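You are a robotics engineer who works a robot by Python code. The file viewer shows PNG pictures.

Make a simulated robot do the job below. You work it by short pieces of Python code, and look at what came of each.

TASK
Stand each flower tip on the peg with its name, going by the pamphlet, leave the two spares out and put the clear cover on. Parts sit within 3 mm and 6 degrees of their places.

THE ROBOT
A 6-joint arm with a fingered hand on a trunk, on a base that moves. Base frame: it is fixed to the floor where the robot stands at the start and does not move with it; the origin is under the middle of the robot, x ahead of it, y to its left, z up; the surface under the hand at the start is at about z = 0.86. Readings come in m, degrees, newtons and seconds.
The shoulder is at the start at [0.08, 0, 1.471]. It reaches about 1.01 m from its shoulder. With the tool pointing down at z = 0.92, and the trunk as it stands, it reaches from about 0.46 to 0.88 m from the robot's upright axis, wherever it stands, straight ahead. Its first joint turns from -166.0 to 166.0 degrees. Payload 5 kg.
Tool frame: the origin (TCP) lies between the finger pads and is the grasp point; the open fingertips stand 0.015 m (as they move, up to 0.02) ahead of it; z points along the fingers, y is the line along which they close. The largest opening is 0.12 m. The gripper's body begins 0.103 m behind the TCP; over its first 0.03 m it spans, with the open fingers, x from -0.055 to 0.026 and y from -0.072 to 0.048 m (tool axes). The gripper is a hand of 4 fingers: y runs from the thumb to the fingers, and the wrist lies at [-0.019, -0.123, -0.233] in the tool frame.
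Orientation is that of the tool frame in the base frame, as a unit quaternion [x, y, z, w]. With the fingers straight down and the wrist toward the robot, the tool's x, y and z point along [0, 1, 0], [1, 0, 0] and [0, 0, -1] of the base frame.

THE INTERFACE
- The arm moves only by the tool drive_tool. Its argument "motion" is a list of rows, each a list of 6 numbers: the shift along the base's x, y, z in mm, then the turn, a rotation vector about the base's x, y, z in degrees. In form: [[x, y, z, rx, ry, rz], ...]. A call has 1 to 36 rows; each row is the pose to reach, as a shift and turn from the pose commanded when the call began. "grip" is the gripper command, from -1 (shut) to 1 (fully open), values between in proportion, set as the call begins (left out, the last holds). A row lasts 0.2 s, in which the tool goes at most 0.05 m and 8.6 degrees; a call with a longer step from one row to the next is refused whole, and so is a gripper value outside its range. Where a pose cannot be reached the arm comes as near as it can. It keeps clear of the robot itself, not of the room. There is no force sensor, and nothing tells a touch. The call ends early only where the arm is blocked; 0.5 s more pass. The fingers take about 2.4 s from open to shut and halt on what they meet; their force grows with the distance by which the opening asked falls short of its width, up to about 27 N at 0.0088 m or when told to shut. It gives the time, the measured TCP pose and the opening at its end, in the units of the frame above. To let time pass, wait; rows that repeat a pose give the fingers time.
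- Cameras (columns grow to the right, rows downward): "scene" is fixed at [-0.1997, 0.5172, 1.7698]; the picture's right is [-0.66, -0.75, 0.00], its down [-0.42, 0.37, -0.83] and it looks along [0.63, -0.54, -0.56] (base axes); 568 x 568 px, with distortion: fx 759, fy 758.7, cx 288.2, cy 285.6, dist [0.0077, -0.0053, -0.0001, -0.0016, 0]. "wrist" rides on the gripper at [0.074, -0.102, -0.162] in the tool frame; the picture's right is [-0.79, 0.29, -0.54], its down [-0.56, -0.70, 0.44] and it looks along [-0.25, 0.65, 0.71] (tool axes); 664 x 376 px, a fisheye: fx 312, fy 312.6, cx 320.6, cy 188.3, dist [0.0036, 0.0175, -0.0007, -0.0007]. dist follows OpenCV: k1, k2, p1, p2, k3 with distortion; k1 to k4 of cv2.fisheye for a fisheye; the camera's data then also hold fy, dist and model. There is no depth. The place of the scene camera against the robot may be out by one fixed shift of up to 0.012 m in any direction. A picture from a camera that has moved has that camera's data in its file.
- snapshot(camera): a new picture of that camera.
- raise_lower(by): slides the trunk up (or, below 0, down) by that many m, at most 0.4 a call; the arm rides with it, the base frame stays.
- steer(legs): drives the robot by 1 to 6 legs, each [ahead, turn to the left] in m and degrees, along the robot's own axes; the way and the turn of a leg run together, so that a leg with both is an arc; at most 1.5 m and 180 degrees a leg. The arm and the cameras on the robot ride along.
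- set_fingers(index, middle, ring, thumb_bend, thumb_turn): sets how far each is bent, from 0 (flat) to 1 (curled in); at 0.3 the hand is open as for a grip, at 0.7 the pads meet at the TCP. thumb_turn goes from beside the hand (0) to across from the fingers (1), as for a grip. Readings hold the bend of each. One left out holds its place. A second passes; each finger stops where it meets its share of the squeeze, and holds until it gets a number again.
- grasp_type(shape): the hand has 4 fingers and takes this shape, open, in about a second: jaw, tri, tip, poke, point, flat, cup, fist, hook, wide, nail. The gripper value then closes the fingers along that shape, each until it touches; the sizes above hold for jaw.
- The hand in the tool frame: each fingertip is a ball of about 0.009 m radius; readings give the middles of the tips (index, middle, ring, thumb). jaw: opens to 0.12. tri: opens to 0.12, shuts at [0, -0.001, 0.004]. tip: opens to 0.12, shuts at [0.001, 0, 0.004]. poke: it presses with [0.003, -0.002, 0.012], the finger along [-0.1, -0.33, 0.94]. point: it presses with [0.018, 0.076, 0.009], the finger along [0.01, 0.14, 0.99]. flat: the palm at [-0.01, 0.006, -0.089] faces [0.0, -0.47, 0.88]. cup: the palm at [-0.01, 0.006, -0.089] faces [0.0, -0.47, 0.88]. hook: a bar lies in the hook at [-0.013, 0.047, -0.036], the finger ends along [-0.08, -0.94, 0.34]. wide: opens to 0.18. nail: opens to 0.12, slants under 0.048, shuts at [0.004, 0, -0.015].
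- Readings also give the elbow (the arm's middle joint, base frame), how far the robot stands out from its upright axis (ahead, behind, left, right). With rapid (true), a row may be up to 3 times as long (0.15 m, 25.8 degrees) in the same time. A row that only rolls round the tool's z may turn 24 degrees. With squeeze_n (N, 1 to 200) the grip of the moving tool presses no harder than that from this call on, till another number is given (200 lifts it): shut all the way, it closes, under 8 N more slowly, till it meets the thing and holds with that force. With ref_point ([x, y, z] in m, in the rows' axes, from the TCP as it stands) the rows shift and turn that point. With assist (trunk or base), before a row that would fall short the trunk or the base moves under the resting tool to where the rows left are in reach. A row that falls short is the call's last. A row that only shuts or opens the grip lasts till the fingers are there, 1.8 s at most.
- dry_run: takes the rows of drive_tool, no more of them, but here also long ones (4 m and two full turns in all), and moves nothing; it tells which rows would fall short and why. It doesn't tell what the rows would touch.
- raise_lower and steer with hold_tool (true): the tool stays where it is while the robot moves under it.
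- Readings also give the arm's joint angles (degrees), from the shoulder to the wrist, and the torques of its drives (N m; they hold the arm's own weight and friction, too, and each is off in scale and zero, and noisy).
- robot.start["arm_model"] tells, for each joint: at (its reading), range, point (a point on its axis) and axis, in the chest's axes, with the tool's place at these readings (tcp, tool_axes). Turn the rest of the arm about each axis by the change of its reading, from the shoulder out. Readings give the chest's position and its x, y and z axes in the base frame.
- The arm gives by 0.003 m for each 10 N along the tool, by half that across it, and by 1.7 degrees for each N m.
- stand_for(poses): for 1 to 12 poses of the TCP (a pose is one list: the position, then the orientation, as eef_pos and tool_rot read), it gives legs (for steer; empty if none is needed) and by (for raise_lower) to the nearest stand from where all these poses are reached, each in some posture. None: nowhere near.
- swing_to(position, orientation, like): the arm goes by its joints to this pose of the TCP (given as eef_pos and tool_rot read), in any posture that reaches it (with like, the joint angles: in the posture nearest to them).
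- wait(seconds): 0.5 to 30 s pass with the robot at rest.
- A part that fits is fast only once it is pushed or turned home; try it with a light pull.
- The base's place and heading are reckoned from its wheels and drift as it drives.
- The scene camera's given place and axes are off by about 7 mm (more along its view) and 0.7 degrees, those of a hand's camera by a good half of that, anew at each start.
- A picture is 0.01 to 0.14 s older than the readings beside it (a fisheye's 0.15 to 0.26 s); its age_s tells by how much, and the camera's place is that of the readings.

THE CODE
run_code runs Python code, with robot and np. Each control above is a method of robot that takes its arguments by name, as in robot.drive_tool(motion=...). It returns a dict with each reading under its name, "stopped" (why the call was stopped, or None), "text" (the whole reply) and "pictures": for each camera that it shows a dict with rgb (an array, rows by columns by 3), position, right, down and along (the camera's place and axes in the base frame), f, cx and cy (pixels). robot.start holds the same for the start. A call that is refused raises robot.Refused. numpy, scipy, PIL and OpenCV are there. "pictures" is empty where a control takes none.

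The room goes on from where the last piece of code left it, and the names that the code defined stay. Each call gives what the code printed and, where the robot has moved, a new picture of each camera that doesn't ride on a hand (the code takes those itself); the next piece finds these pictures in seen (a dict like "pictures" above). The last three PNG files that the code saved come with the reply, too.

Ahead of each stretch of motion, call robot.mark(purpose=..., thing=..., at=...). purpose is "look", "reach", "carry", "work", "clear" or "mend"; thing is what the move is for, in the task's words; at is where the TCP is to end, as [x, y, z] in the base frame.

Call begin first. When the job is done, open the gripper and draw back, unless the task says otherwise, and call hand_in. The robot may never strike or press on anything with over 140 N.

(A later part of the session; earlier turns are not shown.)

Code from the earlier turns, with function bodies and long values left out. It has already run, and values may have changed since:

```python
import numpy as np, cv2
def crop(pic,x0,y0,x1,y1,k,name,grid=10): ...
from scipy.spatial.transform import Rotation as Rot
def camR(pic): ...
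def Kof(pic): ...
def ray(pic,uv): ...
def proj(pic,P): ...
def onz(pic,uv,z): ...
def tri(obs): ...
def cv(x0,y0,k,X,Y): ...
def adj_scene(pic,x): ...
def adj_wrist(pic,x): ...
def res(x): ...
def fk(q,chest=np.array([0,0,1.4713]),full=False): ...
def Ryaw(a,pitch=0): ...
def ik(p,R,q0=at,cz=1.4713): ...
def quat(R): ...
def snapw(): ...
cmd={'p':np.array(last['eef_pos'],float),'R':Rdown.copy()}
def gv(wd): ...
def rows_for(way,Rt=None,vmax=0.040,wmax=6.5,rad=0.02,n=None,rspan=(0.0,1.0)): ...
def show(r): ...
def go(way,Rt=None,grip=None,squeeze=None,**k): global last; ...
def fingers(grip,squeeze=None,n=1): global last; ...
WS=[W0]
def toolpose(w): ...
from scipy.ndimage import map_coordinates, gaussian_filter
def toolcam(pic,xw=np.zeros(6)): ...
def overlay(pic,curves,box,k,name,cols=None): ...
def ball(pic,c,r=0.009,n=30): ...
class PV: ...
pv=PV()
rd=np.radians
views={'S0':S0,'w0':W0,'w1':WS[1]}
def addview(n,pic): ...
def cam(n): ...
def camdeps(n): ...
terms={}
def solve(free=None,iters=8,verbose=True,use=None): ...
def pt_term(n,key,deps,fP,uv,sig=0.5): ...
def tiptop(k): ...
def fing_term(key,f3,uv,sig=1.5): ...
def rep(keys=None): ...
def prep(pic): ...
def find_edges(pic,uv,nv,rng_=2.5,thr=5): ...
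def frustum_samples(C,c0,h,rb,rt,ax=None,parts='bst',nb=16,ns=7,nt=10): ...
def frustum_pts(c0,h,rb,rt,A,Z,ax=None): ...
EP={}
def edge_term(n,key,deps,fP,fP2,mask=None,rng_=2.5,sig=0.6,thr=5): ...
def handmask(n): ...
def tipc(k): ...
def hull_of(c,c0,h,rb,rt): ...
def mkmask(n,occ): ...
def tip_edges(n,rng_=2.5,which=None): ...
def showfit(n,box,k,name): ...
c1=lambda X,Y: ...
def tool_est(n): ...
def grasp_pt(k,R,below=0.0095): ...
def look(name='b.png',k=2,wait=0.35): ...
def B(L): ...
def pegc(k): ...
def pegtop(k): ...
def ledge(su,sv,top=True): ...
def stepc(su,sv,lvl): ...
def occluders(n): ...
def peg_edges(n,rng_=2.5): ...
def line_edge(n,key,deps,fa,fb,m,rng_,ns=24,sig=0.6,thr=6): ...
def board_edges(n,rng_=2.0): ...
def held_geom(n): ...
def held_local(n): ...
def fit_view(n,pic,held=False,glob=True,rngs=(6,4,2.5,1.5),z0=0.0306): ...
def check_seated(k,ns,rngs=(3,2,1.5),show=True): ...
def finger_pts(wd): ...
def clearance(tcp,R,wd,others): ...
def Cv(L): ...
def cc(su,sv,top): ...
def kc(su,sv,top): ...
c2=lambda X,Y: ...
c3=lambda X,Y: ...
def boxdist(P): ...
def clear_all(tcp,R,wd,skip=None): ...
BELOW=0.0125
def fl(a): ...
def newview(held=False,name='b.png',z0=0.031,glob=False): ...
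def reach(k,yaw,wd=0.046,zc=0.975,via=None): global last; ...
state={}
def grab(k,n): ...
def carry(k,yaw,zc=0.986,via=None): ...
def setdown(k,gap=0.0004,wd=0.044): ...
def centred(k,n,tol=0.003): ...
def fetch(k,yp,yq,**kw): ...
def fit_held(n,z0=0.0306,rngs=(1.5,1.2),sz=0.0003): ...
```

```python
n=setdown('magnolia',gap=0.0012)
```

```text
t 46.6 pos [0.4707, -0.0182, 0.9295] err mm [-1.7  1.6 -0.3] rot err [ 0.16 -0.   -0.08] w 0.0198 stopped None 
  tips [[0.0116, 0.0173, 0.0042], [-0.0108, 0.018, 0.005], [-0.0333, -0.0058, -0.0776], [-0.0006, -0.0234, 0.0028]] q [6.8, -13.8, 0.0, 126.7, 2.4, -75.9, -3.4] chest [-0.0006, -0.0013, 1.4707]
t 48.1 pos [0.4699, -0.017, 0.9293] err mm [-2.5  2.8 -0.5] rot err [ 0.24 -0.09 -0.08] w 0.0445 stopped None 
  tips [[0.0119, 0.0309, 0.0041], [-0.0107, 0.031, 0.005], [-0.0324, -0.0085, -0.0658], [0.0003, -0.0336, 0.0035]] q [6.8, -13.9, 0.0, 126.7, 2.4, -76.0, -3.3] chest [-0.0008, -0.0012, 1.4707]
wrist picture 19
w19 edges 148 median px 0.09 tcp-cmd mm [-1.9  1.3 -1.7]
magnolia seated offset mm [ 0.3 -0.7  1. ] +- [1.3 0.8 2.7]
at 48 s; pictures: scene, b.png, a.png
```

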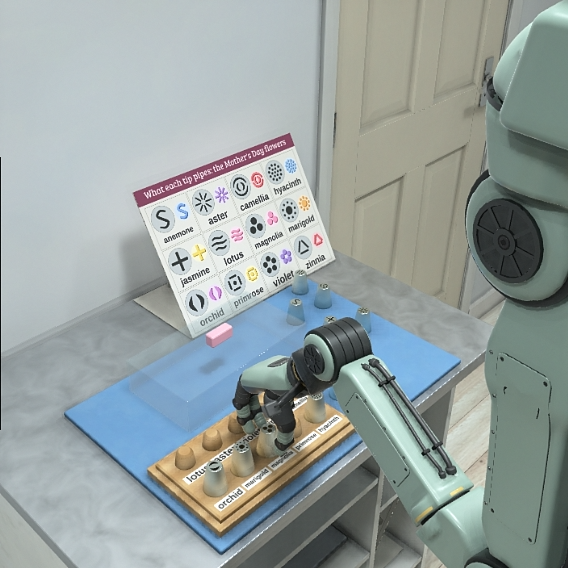

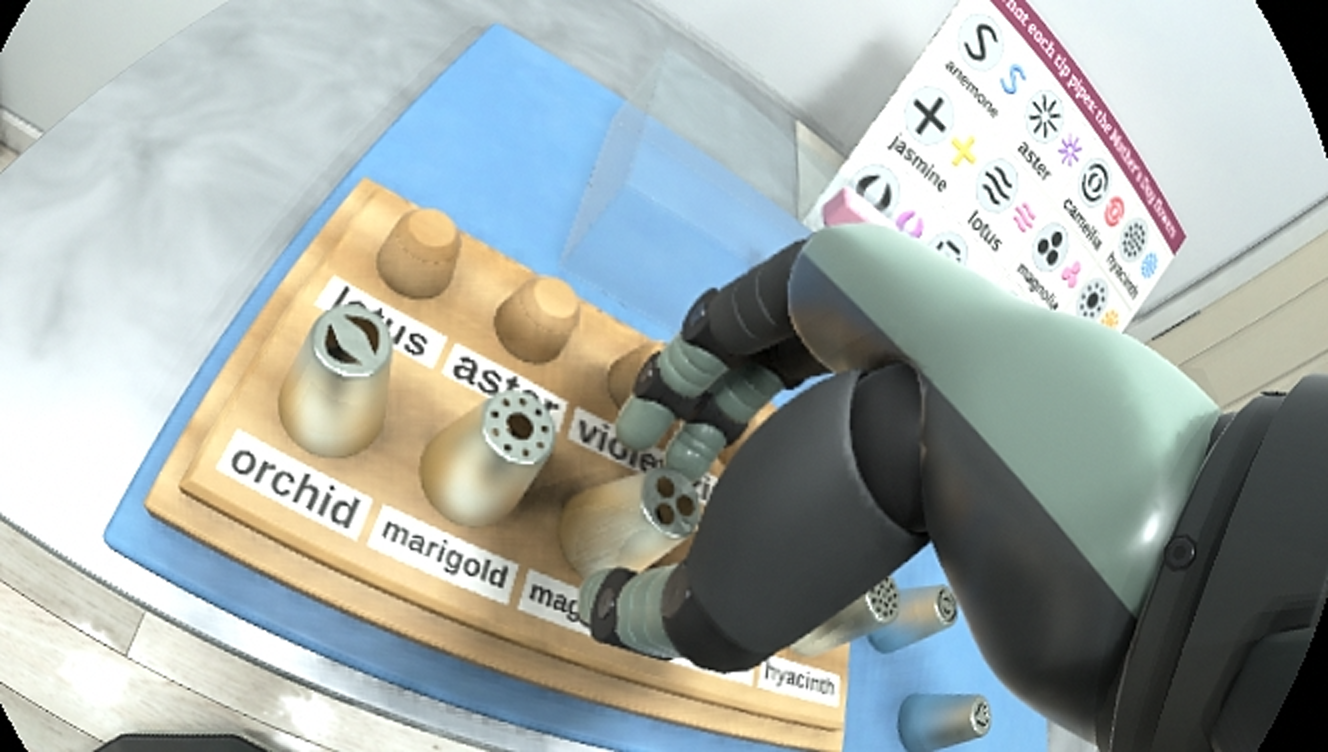

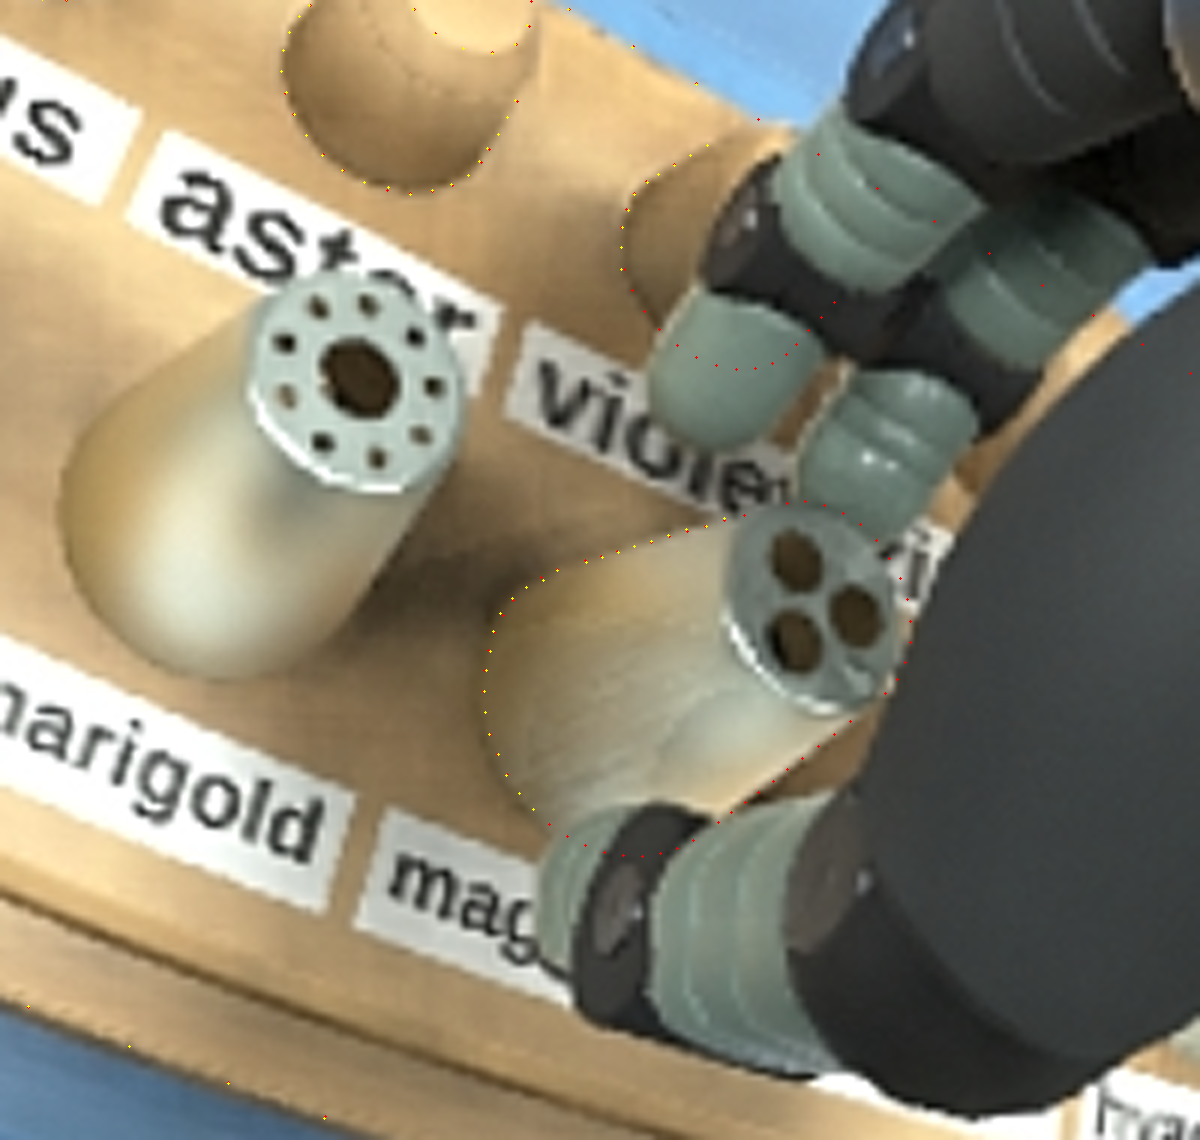

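```python
solve(iters=2)
tg=grasp_pt('primrose',Ryaw(-45),BELOW); print(tg)
print(robot.dry_run(motion=[[*fl((tg+[0,0,.07]-cmd['p'])*1000),0,0,-42],[*fl((tg-cmd['p'])*1000),0,0,-42]])['text'])
bias=np.array([-0.0008,0.0006,-0.001])
fetch('primrose',-45,0,zc=0.982)
```

```text
[ 0.7303 -0.3815  0.9035]
every row is in reach
fingertips at the last pose, as now bent (base frame): [[0.759, -0.394, 0.899], [0.743, -0.41, 0.898], [0.7, -0.398, 0.969], [0.706, -0.357, 0.899]]
clearance ((15, 'lotus'), 94)
t 52.4 pos [0.7314, -0.3797, 0.9038] err mm [ 0.3  2.4 -0.7] rot err [ 0.04 -0.11 -0.08] w 0.0449 stopped None 
  tips [[0.0119, 0.0309, 0.0041], [-0.0107, 0.031, 0.005], [-0.0324, -0.0085, -0.0658], [-0.0005, -0.0315, 0.0038]] q [29.2, 39.7, 0.0, 49.0, -11.7, -53.3, 19.8] chest [-0.0007, -0.0013, 1.4707]
wrist picture 20
w20 edges 87 median px 0.23 tcp-cmd mm [-1.5  0.3 -0.5]
tip top in tool mm [  0.8   1.1 -12. ]
t 53.9 pos [0.7317, -0.3798, 0.9038] err mm [ 0.6  2.3 -0.7] rot err [ 0.04 -0.11 -0.08] w 0.0218 stopped None 
  tips [[0.0108, 0.0178, 0.0044], [-0.0115, 0.0198, 0.0037], [-0.0324, -0.0085, -0.0658], [-0.0002, -0.0242, 0.0039]] q [29.2, 39.8, 0.0, 49.0, -11.7, -53.2, 19.8] chest [-0.0007, -0.0014, 1.4707]
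wrist picture 21
held: xy [ 0.7 -0.1] foot z 31.5 tilt [2. 1.] foot [ 1.2 -1.  31.5] res 0.15 44
clearance at peg ((25, 'hyacinth'), 81)
t 57.7 pos [0.4747, -0.0759, 0.9643] err mm [-1.4 -0.7 -0.4] rot err [ 0.08 -0.08 -0.08] w 0.0208 stopped None 
  tips [[0.0111, 0.019, 0.0052], [-0.0104, 0.0187, 0.0044], [-0.0326, -0.0054, -0.0769], [0.0004, -0.022, 0.0036]] q [19.4, -9.2, 0.0, 128.8, 11.7, -84.3, -16.8] chest [-0.0006, -0.0012, 1.4707]
wrist picture 22
held: xy [0.7 0.1] foot z 31.5 tilt [0.4 1.1] foot [ 1.3 -0.1 31.5] res 0.14 42
w22 edges 220 median px 0.09 tcp-cmd mm [-0.6 -1.1  0.9]
foot to peg mm [ -1.1   1.6 -35.8]
at 58 s; pictures: scene, c.png, b.png, a.png
```

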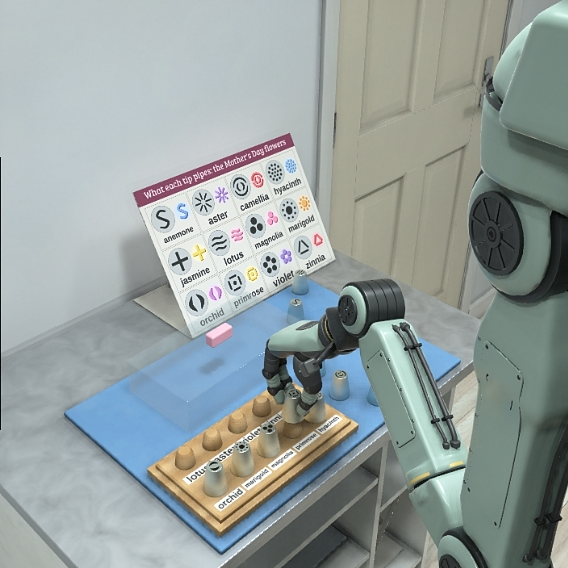

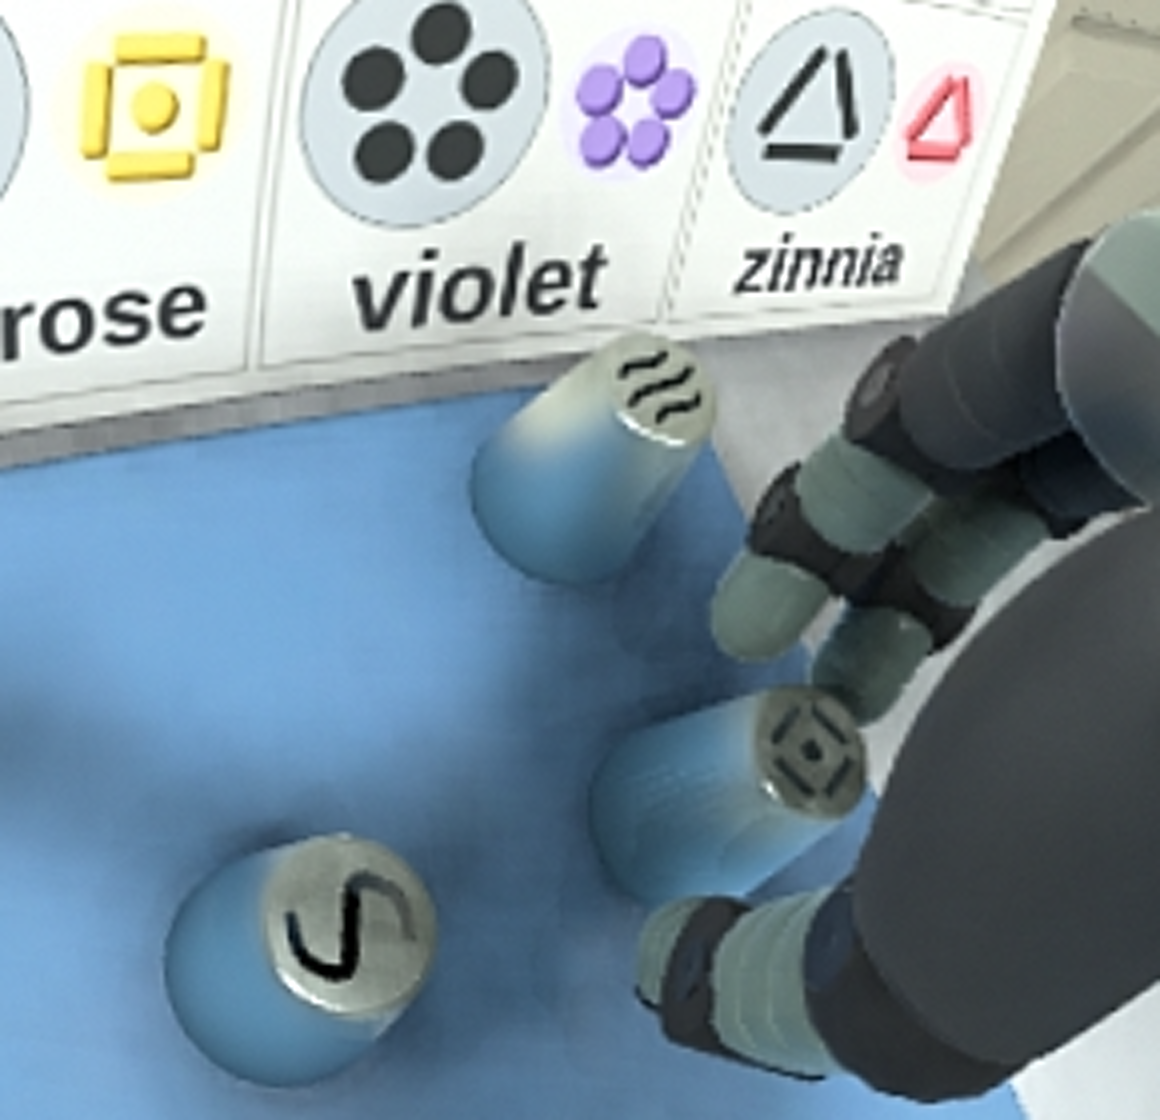

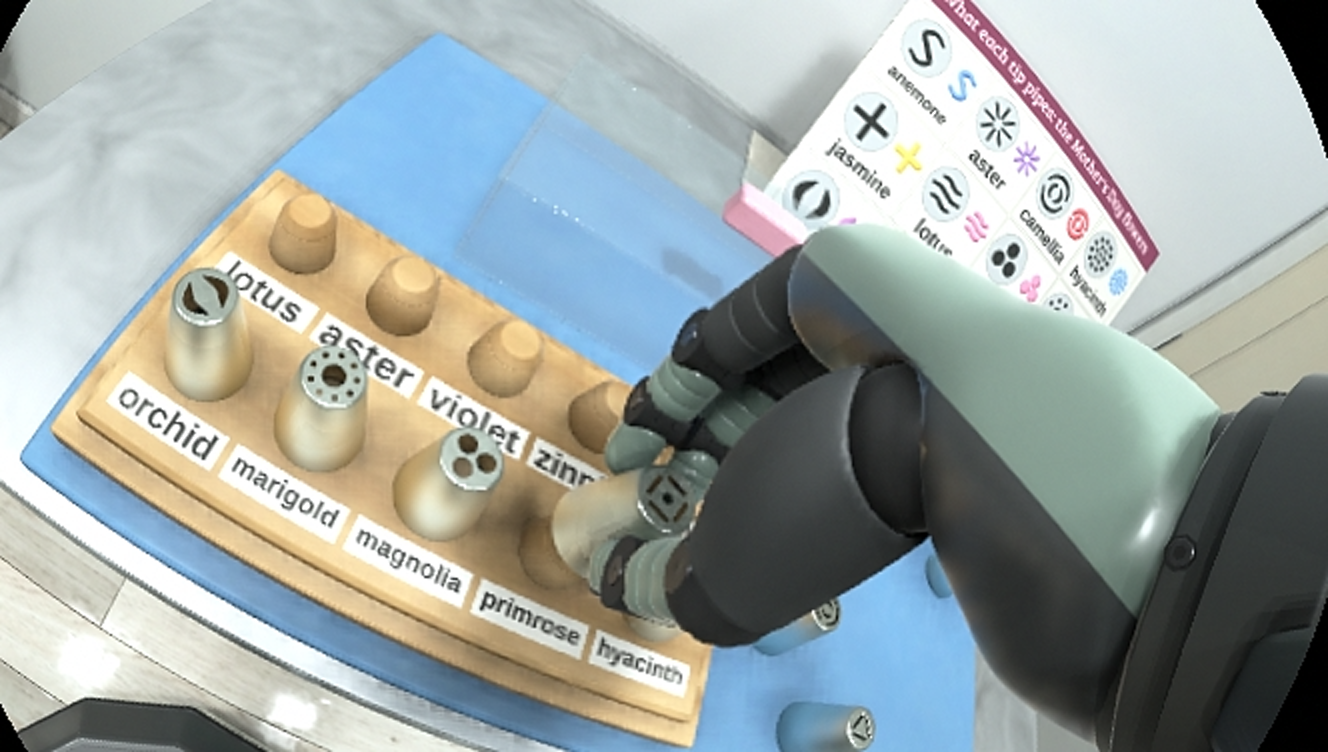

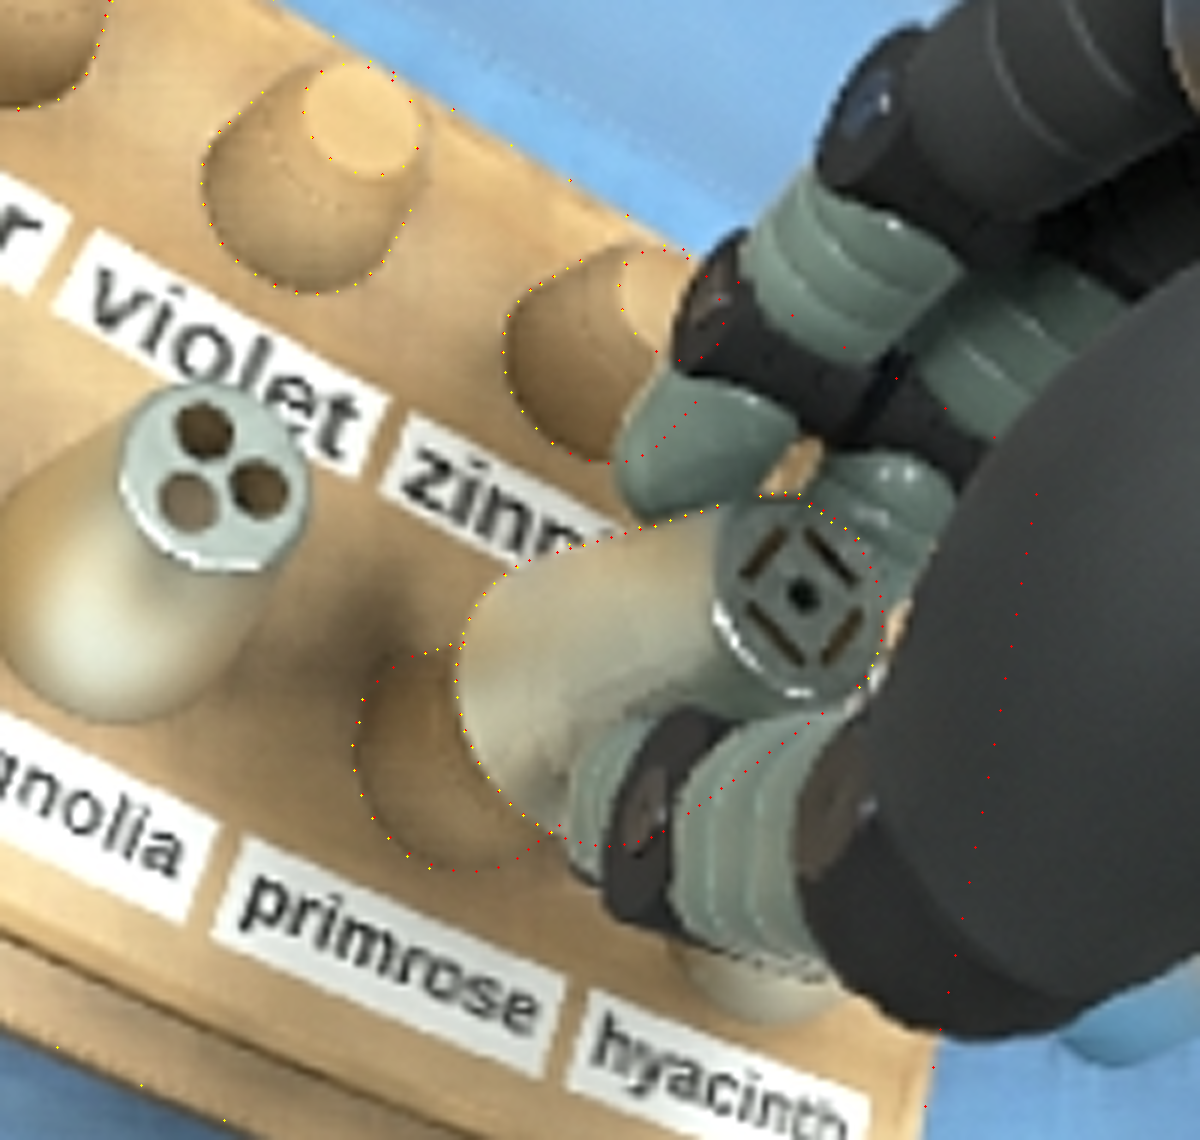

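```python
state['d']=state['d']+[0,-0.001,0]
n=setdown('primrose',gap=0.0018)
# pamphlet face, for the lotus grasp
A_=tri([(cam('S0'),(1006/3-.5,776/3-.5)),(cam('w0'),(623/2-.5,297/2-.5)),(cam('w1'),cv(0,0,2,738,173))])[0]
B_=tri([(cam('S0'),(869/3-.5,399/3-.5)),(cam('w0'),(802/2-.5,62/2-.5))])[0]
C_=tri([(cam('S0'),c2(578,338)),(cam('w0'),c3(973,303))])[0]
nn=np.cross(B_-A_,C_-A_); nn/=np.linalg.norm(nn); nn*=-np.sign(nn[0]); print(A_,B_,C_,nn)
for yw in (-55,-45,-35,-25):
    R=Ryaw(yw); tg=grasp_pt('lotus',R,BELOW)
    print(yw,round(1000*min((tg+R@q-A_)@nn-rr for q,rr in finger_pts(0.045))),[(cz,np.round(ik(tg,R,cz=cz)[0][3])) for cz in (1.44,1.42,1.40,1.38)],np.round(ik(tg+[0,0,.08],R)[0][3]))
print(tg)
```

```text
t 59.2 pos [0.474, -0.0728, 0.9304] err mm [-1.   1.8 -0.3] rot err [ 0.16 -0.16 -0.08] w 0.0214 stopped None 
  tips [[0.0111, 0.019, 0.0052], [-0.0104, 0.0187, 0.0044], [-0.0326, -0.0054, -0.0769], [0.0004, -0.022, 0.0036]] q [19.0, -11.2, 0.0, 124.4, 11.7, -77.9, -17.7] chest [-0.0007, -0.0014, 1.4707]
t 60.7 pos [0.4737, -0.0724, 0.9303] err mm [-1.3  2.2 -0.4] rot err [ 0.16 -0.16 -0.08] w 0.0431 stopped None 
  tips [[0.0109, 0.0316, 0.0052], [-0.0111, 0.031, 0.0046], [-0.034, -0.0075, -0.0655], [-0.0005, -0.032, 0.0035]] q [19.0, -11.2, 0.0, 124.4, 11.7, -77.9, -17.7] chest [-0.0008, -0.0012, 1.4707]
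wrist picture 23
w23 edges 189 median px 0.07 tcp-cmd mm [-0.5  1.1 -2.8]
primrose seated offset mm [ 0.7 -0.5  0.7] +- [1.4 0.7 2.7]
[ 0.8487 -0.5315  0.8689] [ 1.0011 -0.5216  1.1231] [ 0.8141 -0.1159  0.865 ] [-0.8547 -0.0664  0.5149]
-55 17 [(1.44, np.float64(12.0)), (1.42, np.float64(15.0)), (1.4, np.float64(28.0)), (1.38, np.float64(35.0))] 31.0
-45 13 [(1.44, np.float64(12.0)), (1.42, np.float64(26.0)), (1.4, np.float64(33.0)), (1.38, np.float64(38.0))] 36.0
-35 10 [(1.44, np.float64(12.0)), (1.42, np.float64(28.0)), (1.4, np.float64(34.0)), (1.38, np.float64(39.0))] 37.0
-25 8 [(1.44, np.float64(12.0)), (1.42, np.float64(24.0)), (1.4, np.float64(32.0)), (1.38, np.float64(37.0))] 35.0
[ 0.7981 -0.3793  0.9035]
at 61 s; pictures: scene, b.png, a.png
```

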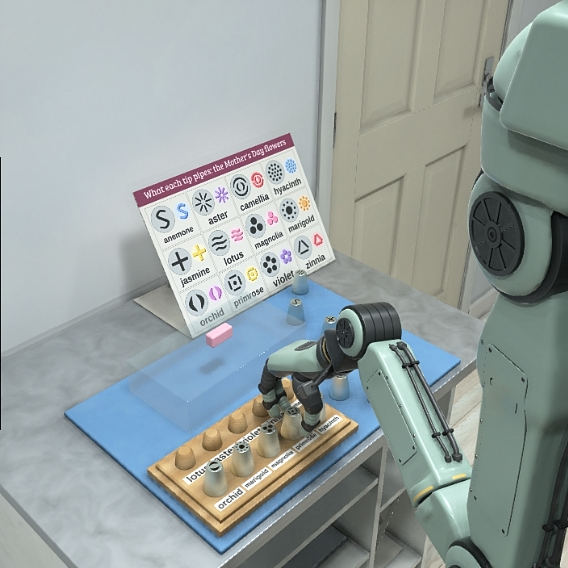

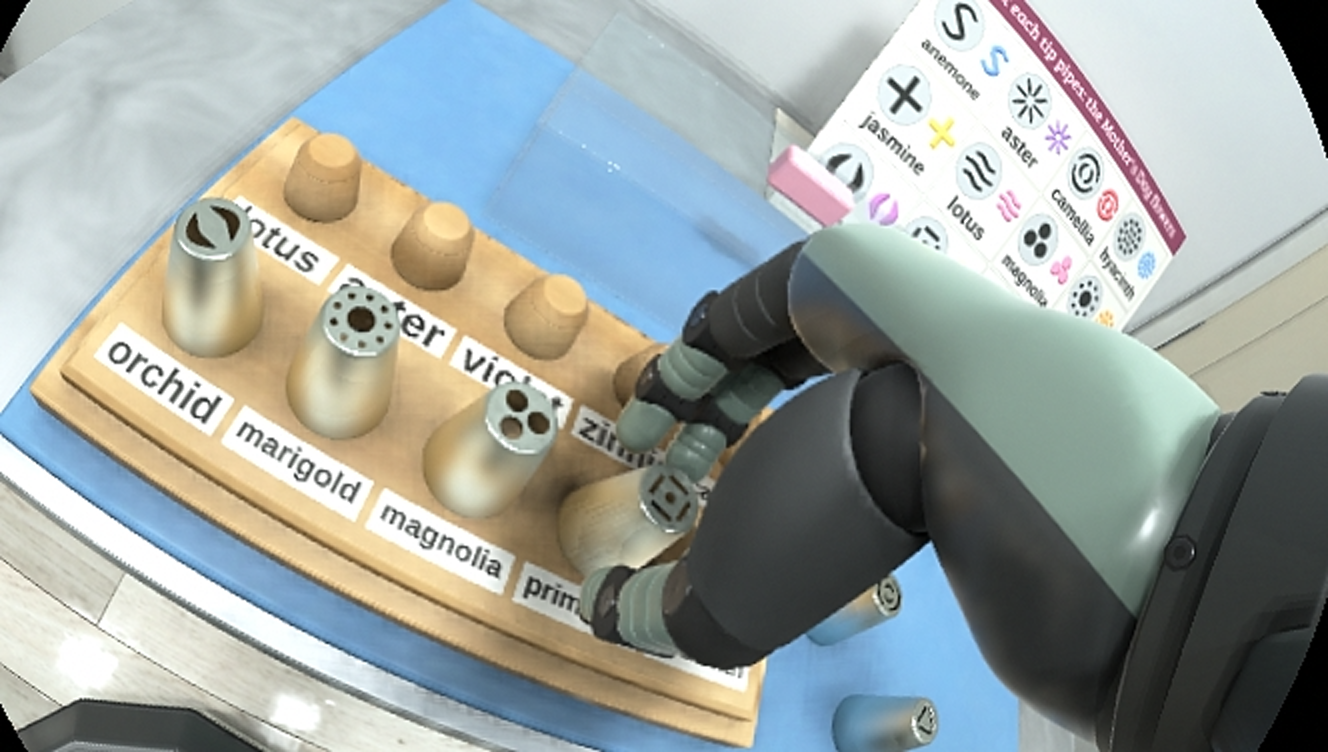

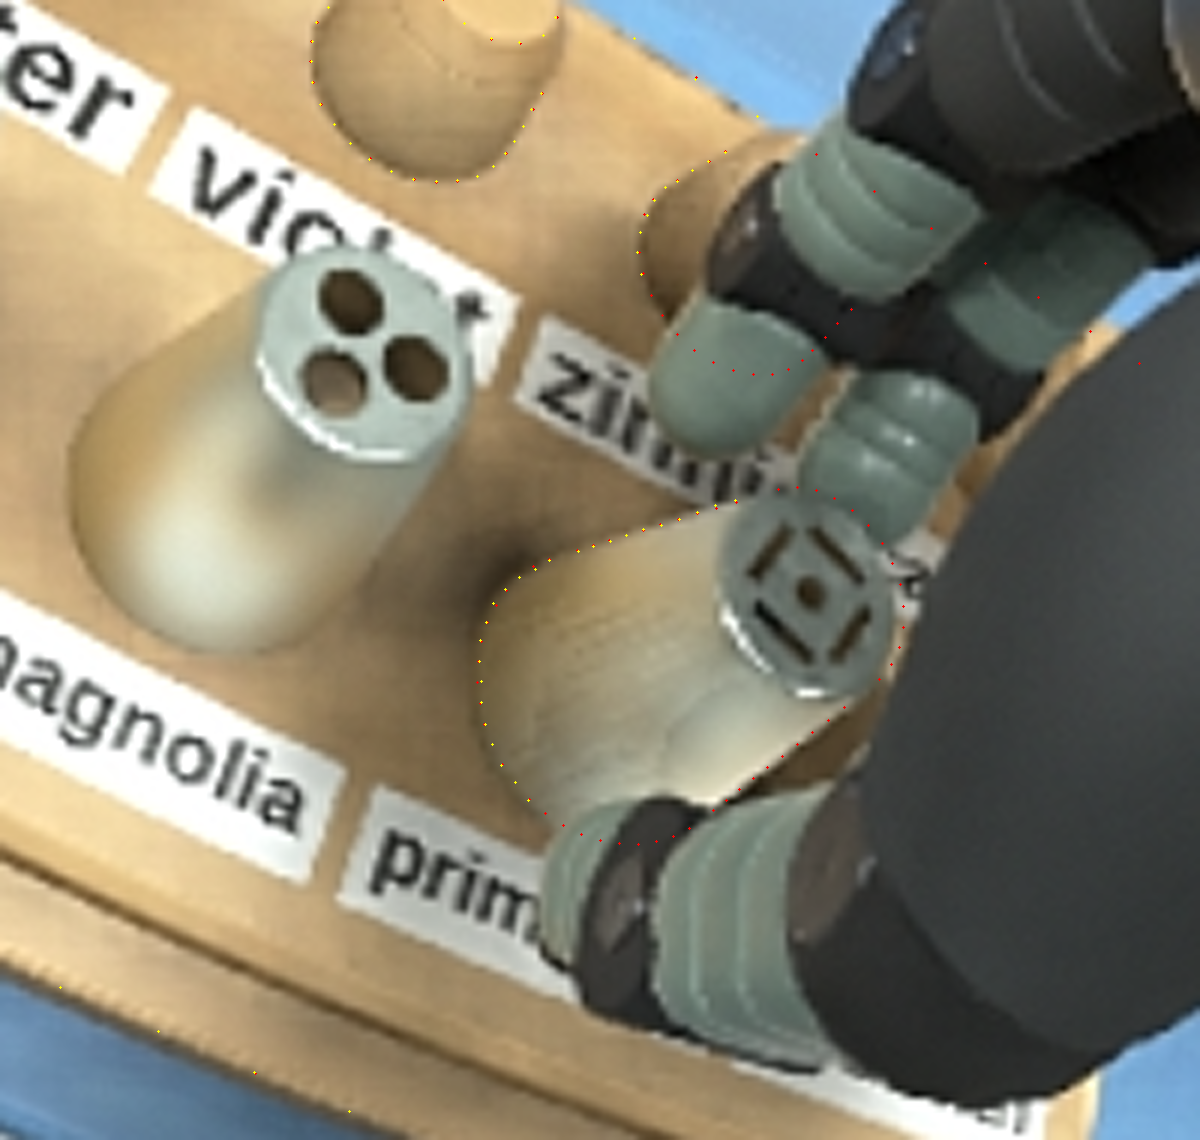

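```python
k='lotus'; R=Ryaw(-47); tg=grasp_pt(k,R,BELOW); t=tg-np.array([-0.0012,0.0005,-0.001]); DZ=0.082
print(robot.dry_run(motion=[[*fl((t+[0,0,DZ]-cmd['p'])*1000),0,0,-47]])['text'])
robot.mark(purpose='reach',thing='lotus tip',at=fl(tg))
c0=cmd['p'].copy()
r=go([[c0[0],c0[1],t[2]+DZ],t+[0,0,DZ]],R,grip=gv(0.045),rad=0.024,rspan=(0.2,0.9),vmax=0.045)
n=newview(); pe,Re=tool_est(n); print('tip top in tool',Re.T@(tiptop(k)-pe)*1000, 'tcp-target',(pe-tg)*1000)
showfit(n,(120,100,420,376),4,'a.png')
```

```text
every row is in reach
fingertips at the last pose, as now bent (base frame): [[0.827, -0.393, 0.981], [0.811, -0.408, 0.982], [0.768, -0.395, 1.052], [0.776, -0.355, 0.982]]
t 64.4 pos [0.796, -0.3785, 0.9861] err mm [-3.4  1.  -0.4] rot err [0.34 0.38 0.18] w 0.0444 stopped None 
  tips [[0.0106, 0.0325, 0.0053], [-0.0111, 0.031, 0.0046], [-0.0331, -0.0098, -0.0661], [0.0007, -0.0333, 0.0036]] q [26.1, 53.2, 0.0, 36.9, -14.6, -56.2, 25.2] chest [-0.0007, -0.0014, 1.4707]
wrist picture 24
w24 edges 42 median px 0.38 tcp-cmd mm [-7.9  2.5 -1.7]
tip top in tool [ 3.6027  7.6155 68.6729] tcp-target [-6.6692  2.0349 81.2554]
at 64 s; pictures: scene, b.png, a.png
```

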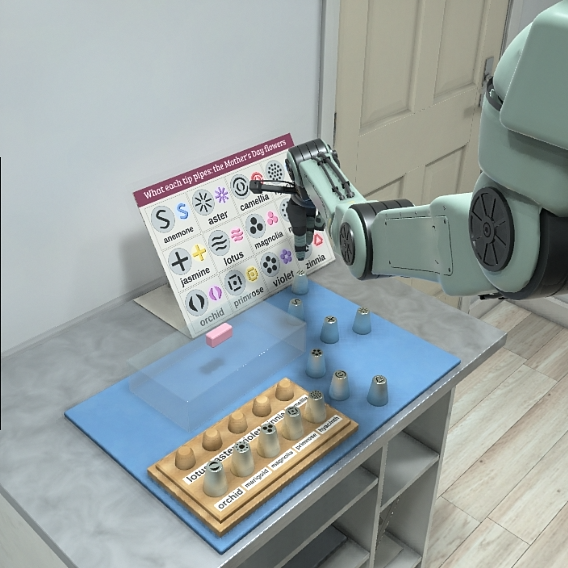

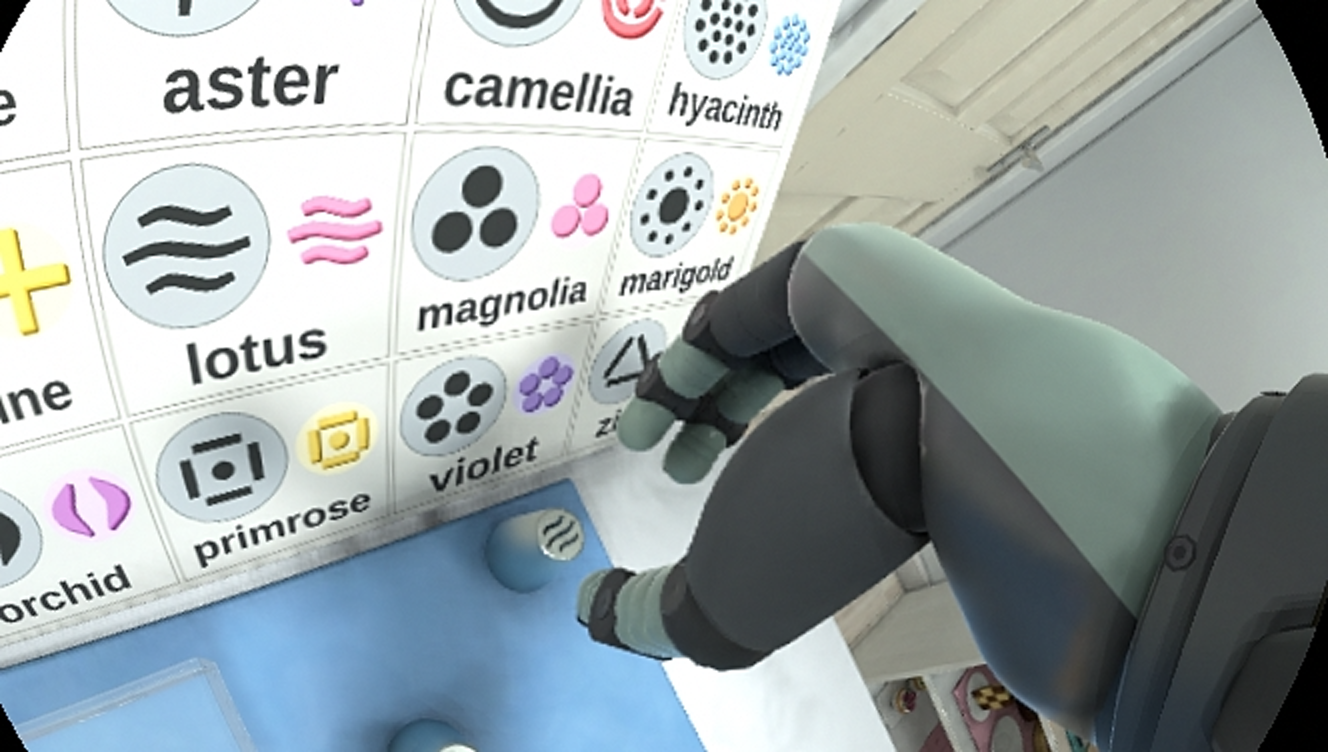

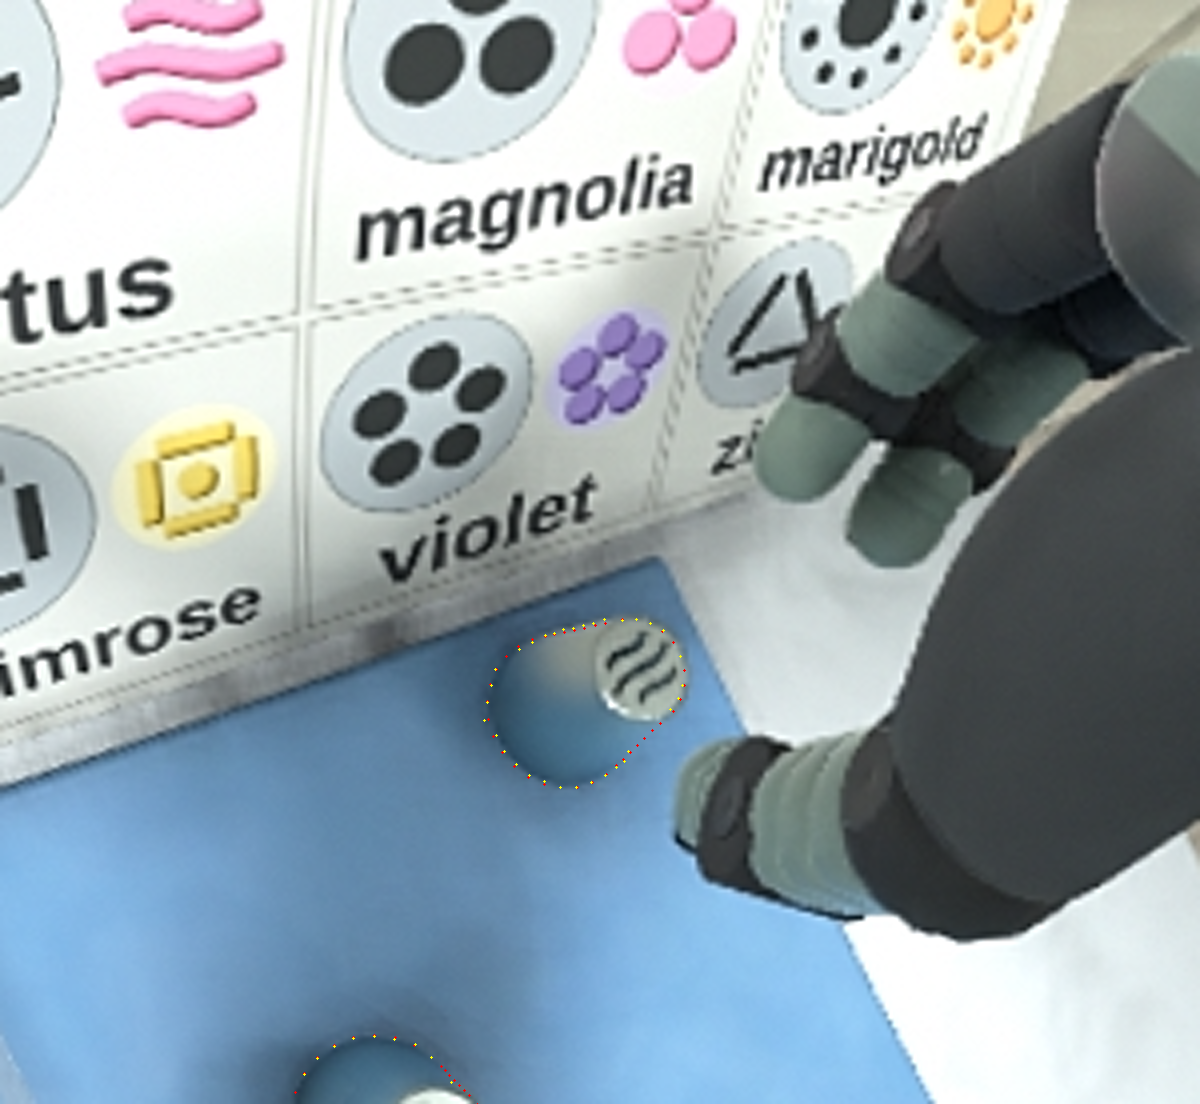

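```python
def dropview(n):
    for key in [key for key in terms if len(key)>2 and key[1]==n]: terms.pop(key)
dropview('w24')
n=newview(); print(WS[-2]['position'],WS[-1]['position'],WS[-1]['age_s'])
pe,Re=tool_est(n); print('tip top in tool',Re.T@(tiptop(k)-pe)*1000, 'tcp-target',(pe-tg)*1000); rep(['v_'+n,'v_w20'])
print(Rot.from_matrix(Re@cmd['R'].T).as_rotvec(degrees=True))
showfit(n,(120,100,420,376),4,'a.png')
```

```text
wrist picture 25
w25 edges 43 median px 0.41 tcp-cmd mm [-7.9  2.5 -1.8]
[ 0.7803 -0.2551  1.1492] [ 0.7803 -0.2551  1.1492] 0.23
tip top in tool [ 3.6375  7.6082 68.6583] tcp-target [-6.6916  2.0073 81.2406]
v_w25 [-2.59  1.47 -1.31  0.16  0.17 -0.13] +- [0.44 0.48 0.57 0.08 0.08 0.09]
v_w20 [-0.07 -1.44  1.28 -0.1  -0.01 -0.02] +- [0. 0. 0. 0. 0. 0.]
[0.4657 0.4495 0.0062]
at 64 s; pictures: b.png, a.png
```

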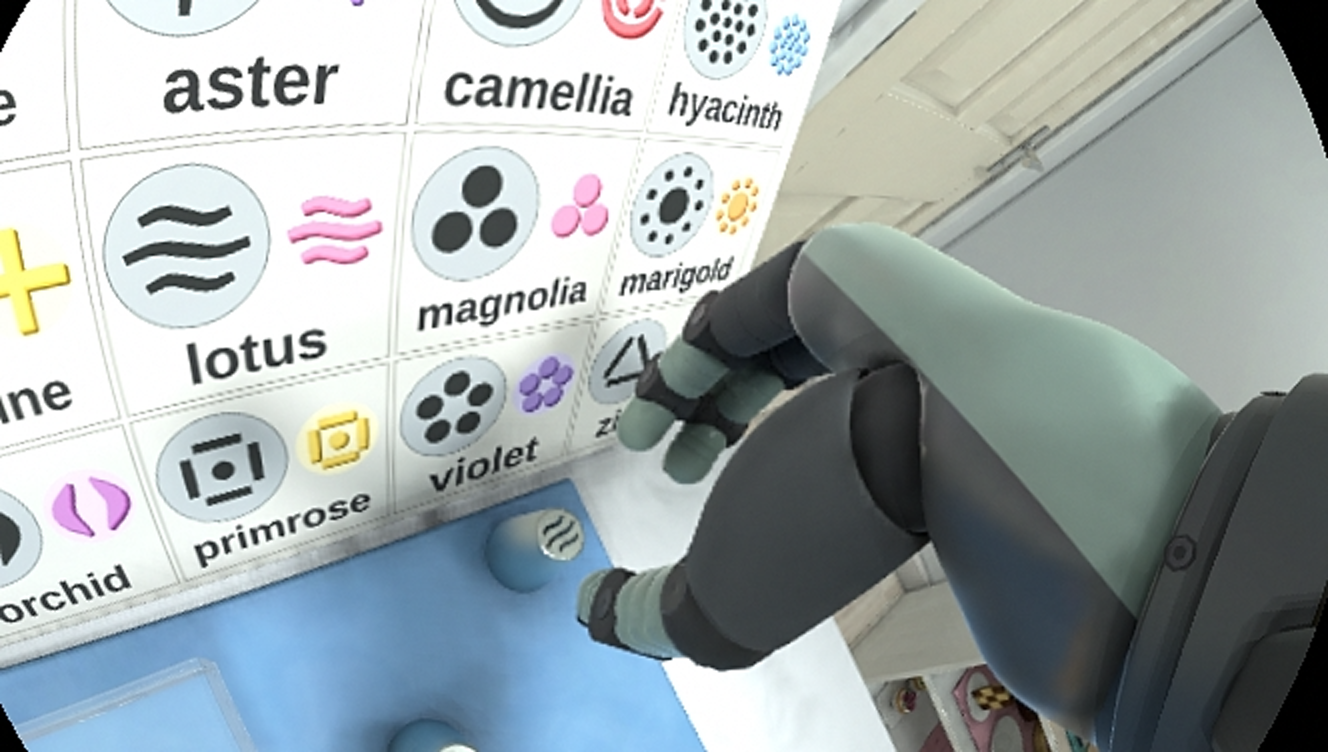

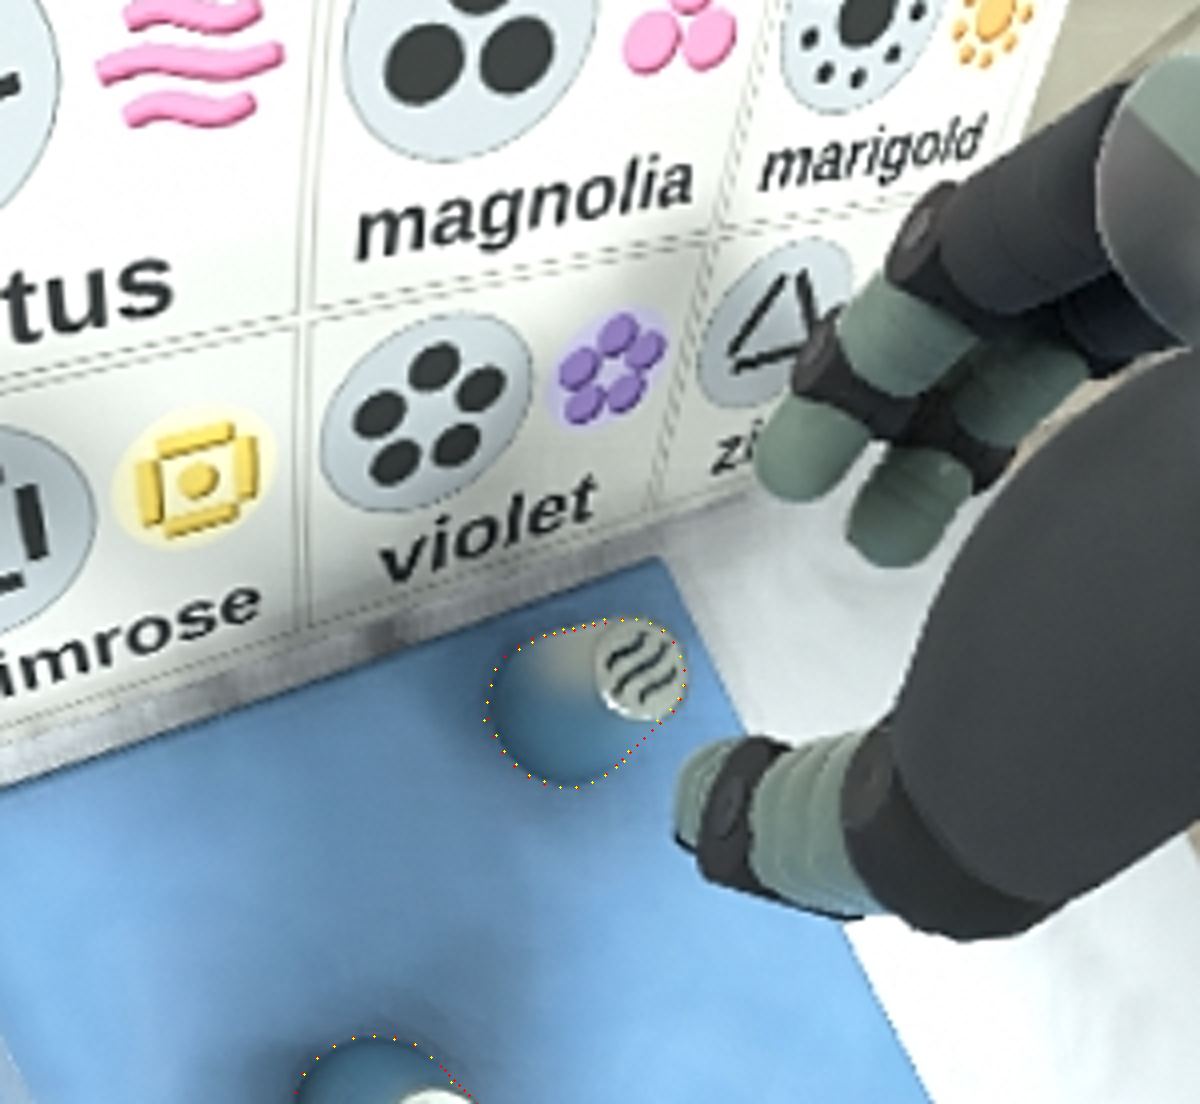

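```python
d=(tg-pe); d[2]=0
r=go([cmd['p']+d*0.92],n=2)
r=robot.raise_lower(by=-0.0812); last=r; cmd['p']=cmd['p']+[0,0,-0.0812]; show(r)
n=newview(); pe,Re=tool_est(n); print('tip top in tool',Re.T@(tiptop(k)-pe)*1000, 'tcp-target',(pe-tg)*1000); rep(['v_'+n])
showfit(n,(160,100,420,376),4,'a.png')
```

```text
t 65.2 pos [0.8022, -0.3799, 0.9864] err mm [-3.4  1.4 -0.1] rot err [0.11 0.04 0.18] w 0.0444 stopped None 
  tips [[0.0106, 0.0325, 0.0053], [-0.0111, 0.031, 0.0046], [-0.0331, -0.0098, -0.0661], [0.0007, -0.0333, 0.0036]] q [26.0, 55.4, 0.0, 32.3, -15.2, -53.7, 26.1] chest [-0.0007, -0.0014, 1.4707]
t 66.7 pos [0.8027, -0.3801, 0.9042] err mm [-2.9  1.2 -1.1] rot err [0.11 0.04 0.18] w 0.0444 stopped None 
  tips [[0.0106, 0.0325, 0.0053], [-0.0111, 0.031, 0.0046], [-0.0331, -0.0098, -0.0661], [0.0007, -0.0333, 0.0036]] q [26.0, 55.3, 0.0, 32.5, -15.2, -53.8, 26.1] chest [0.0003, -0.0008, 1.3901]
wrist picture 26
w26 edges 16 median px 0.47 tcp-cmd mm [-4.8  1.9 -1.2]
tip top in tool [ -1.4525  -1.3676 -11.9209] tcp-target [ 2.571  -0.4792  0.5721]
v_w26 [-1.62 -0.1  -0.29  0.01  0.07 -0.06] +- [0.39 0.51 0.72 0.09 0.09 0.1 ]
at 67 s; pictures: scene, b.png, a.png
```

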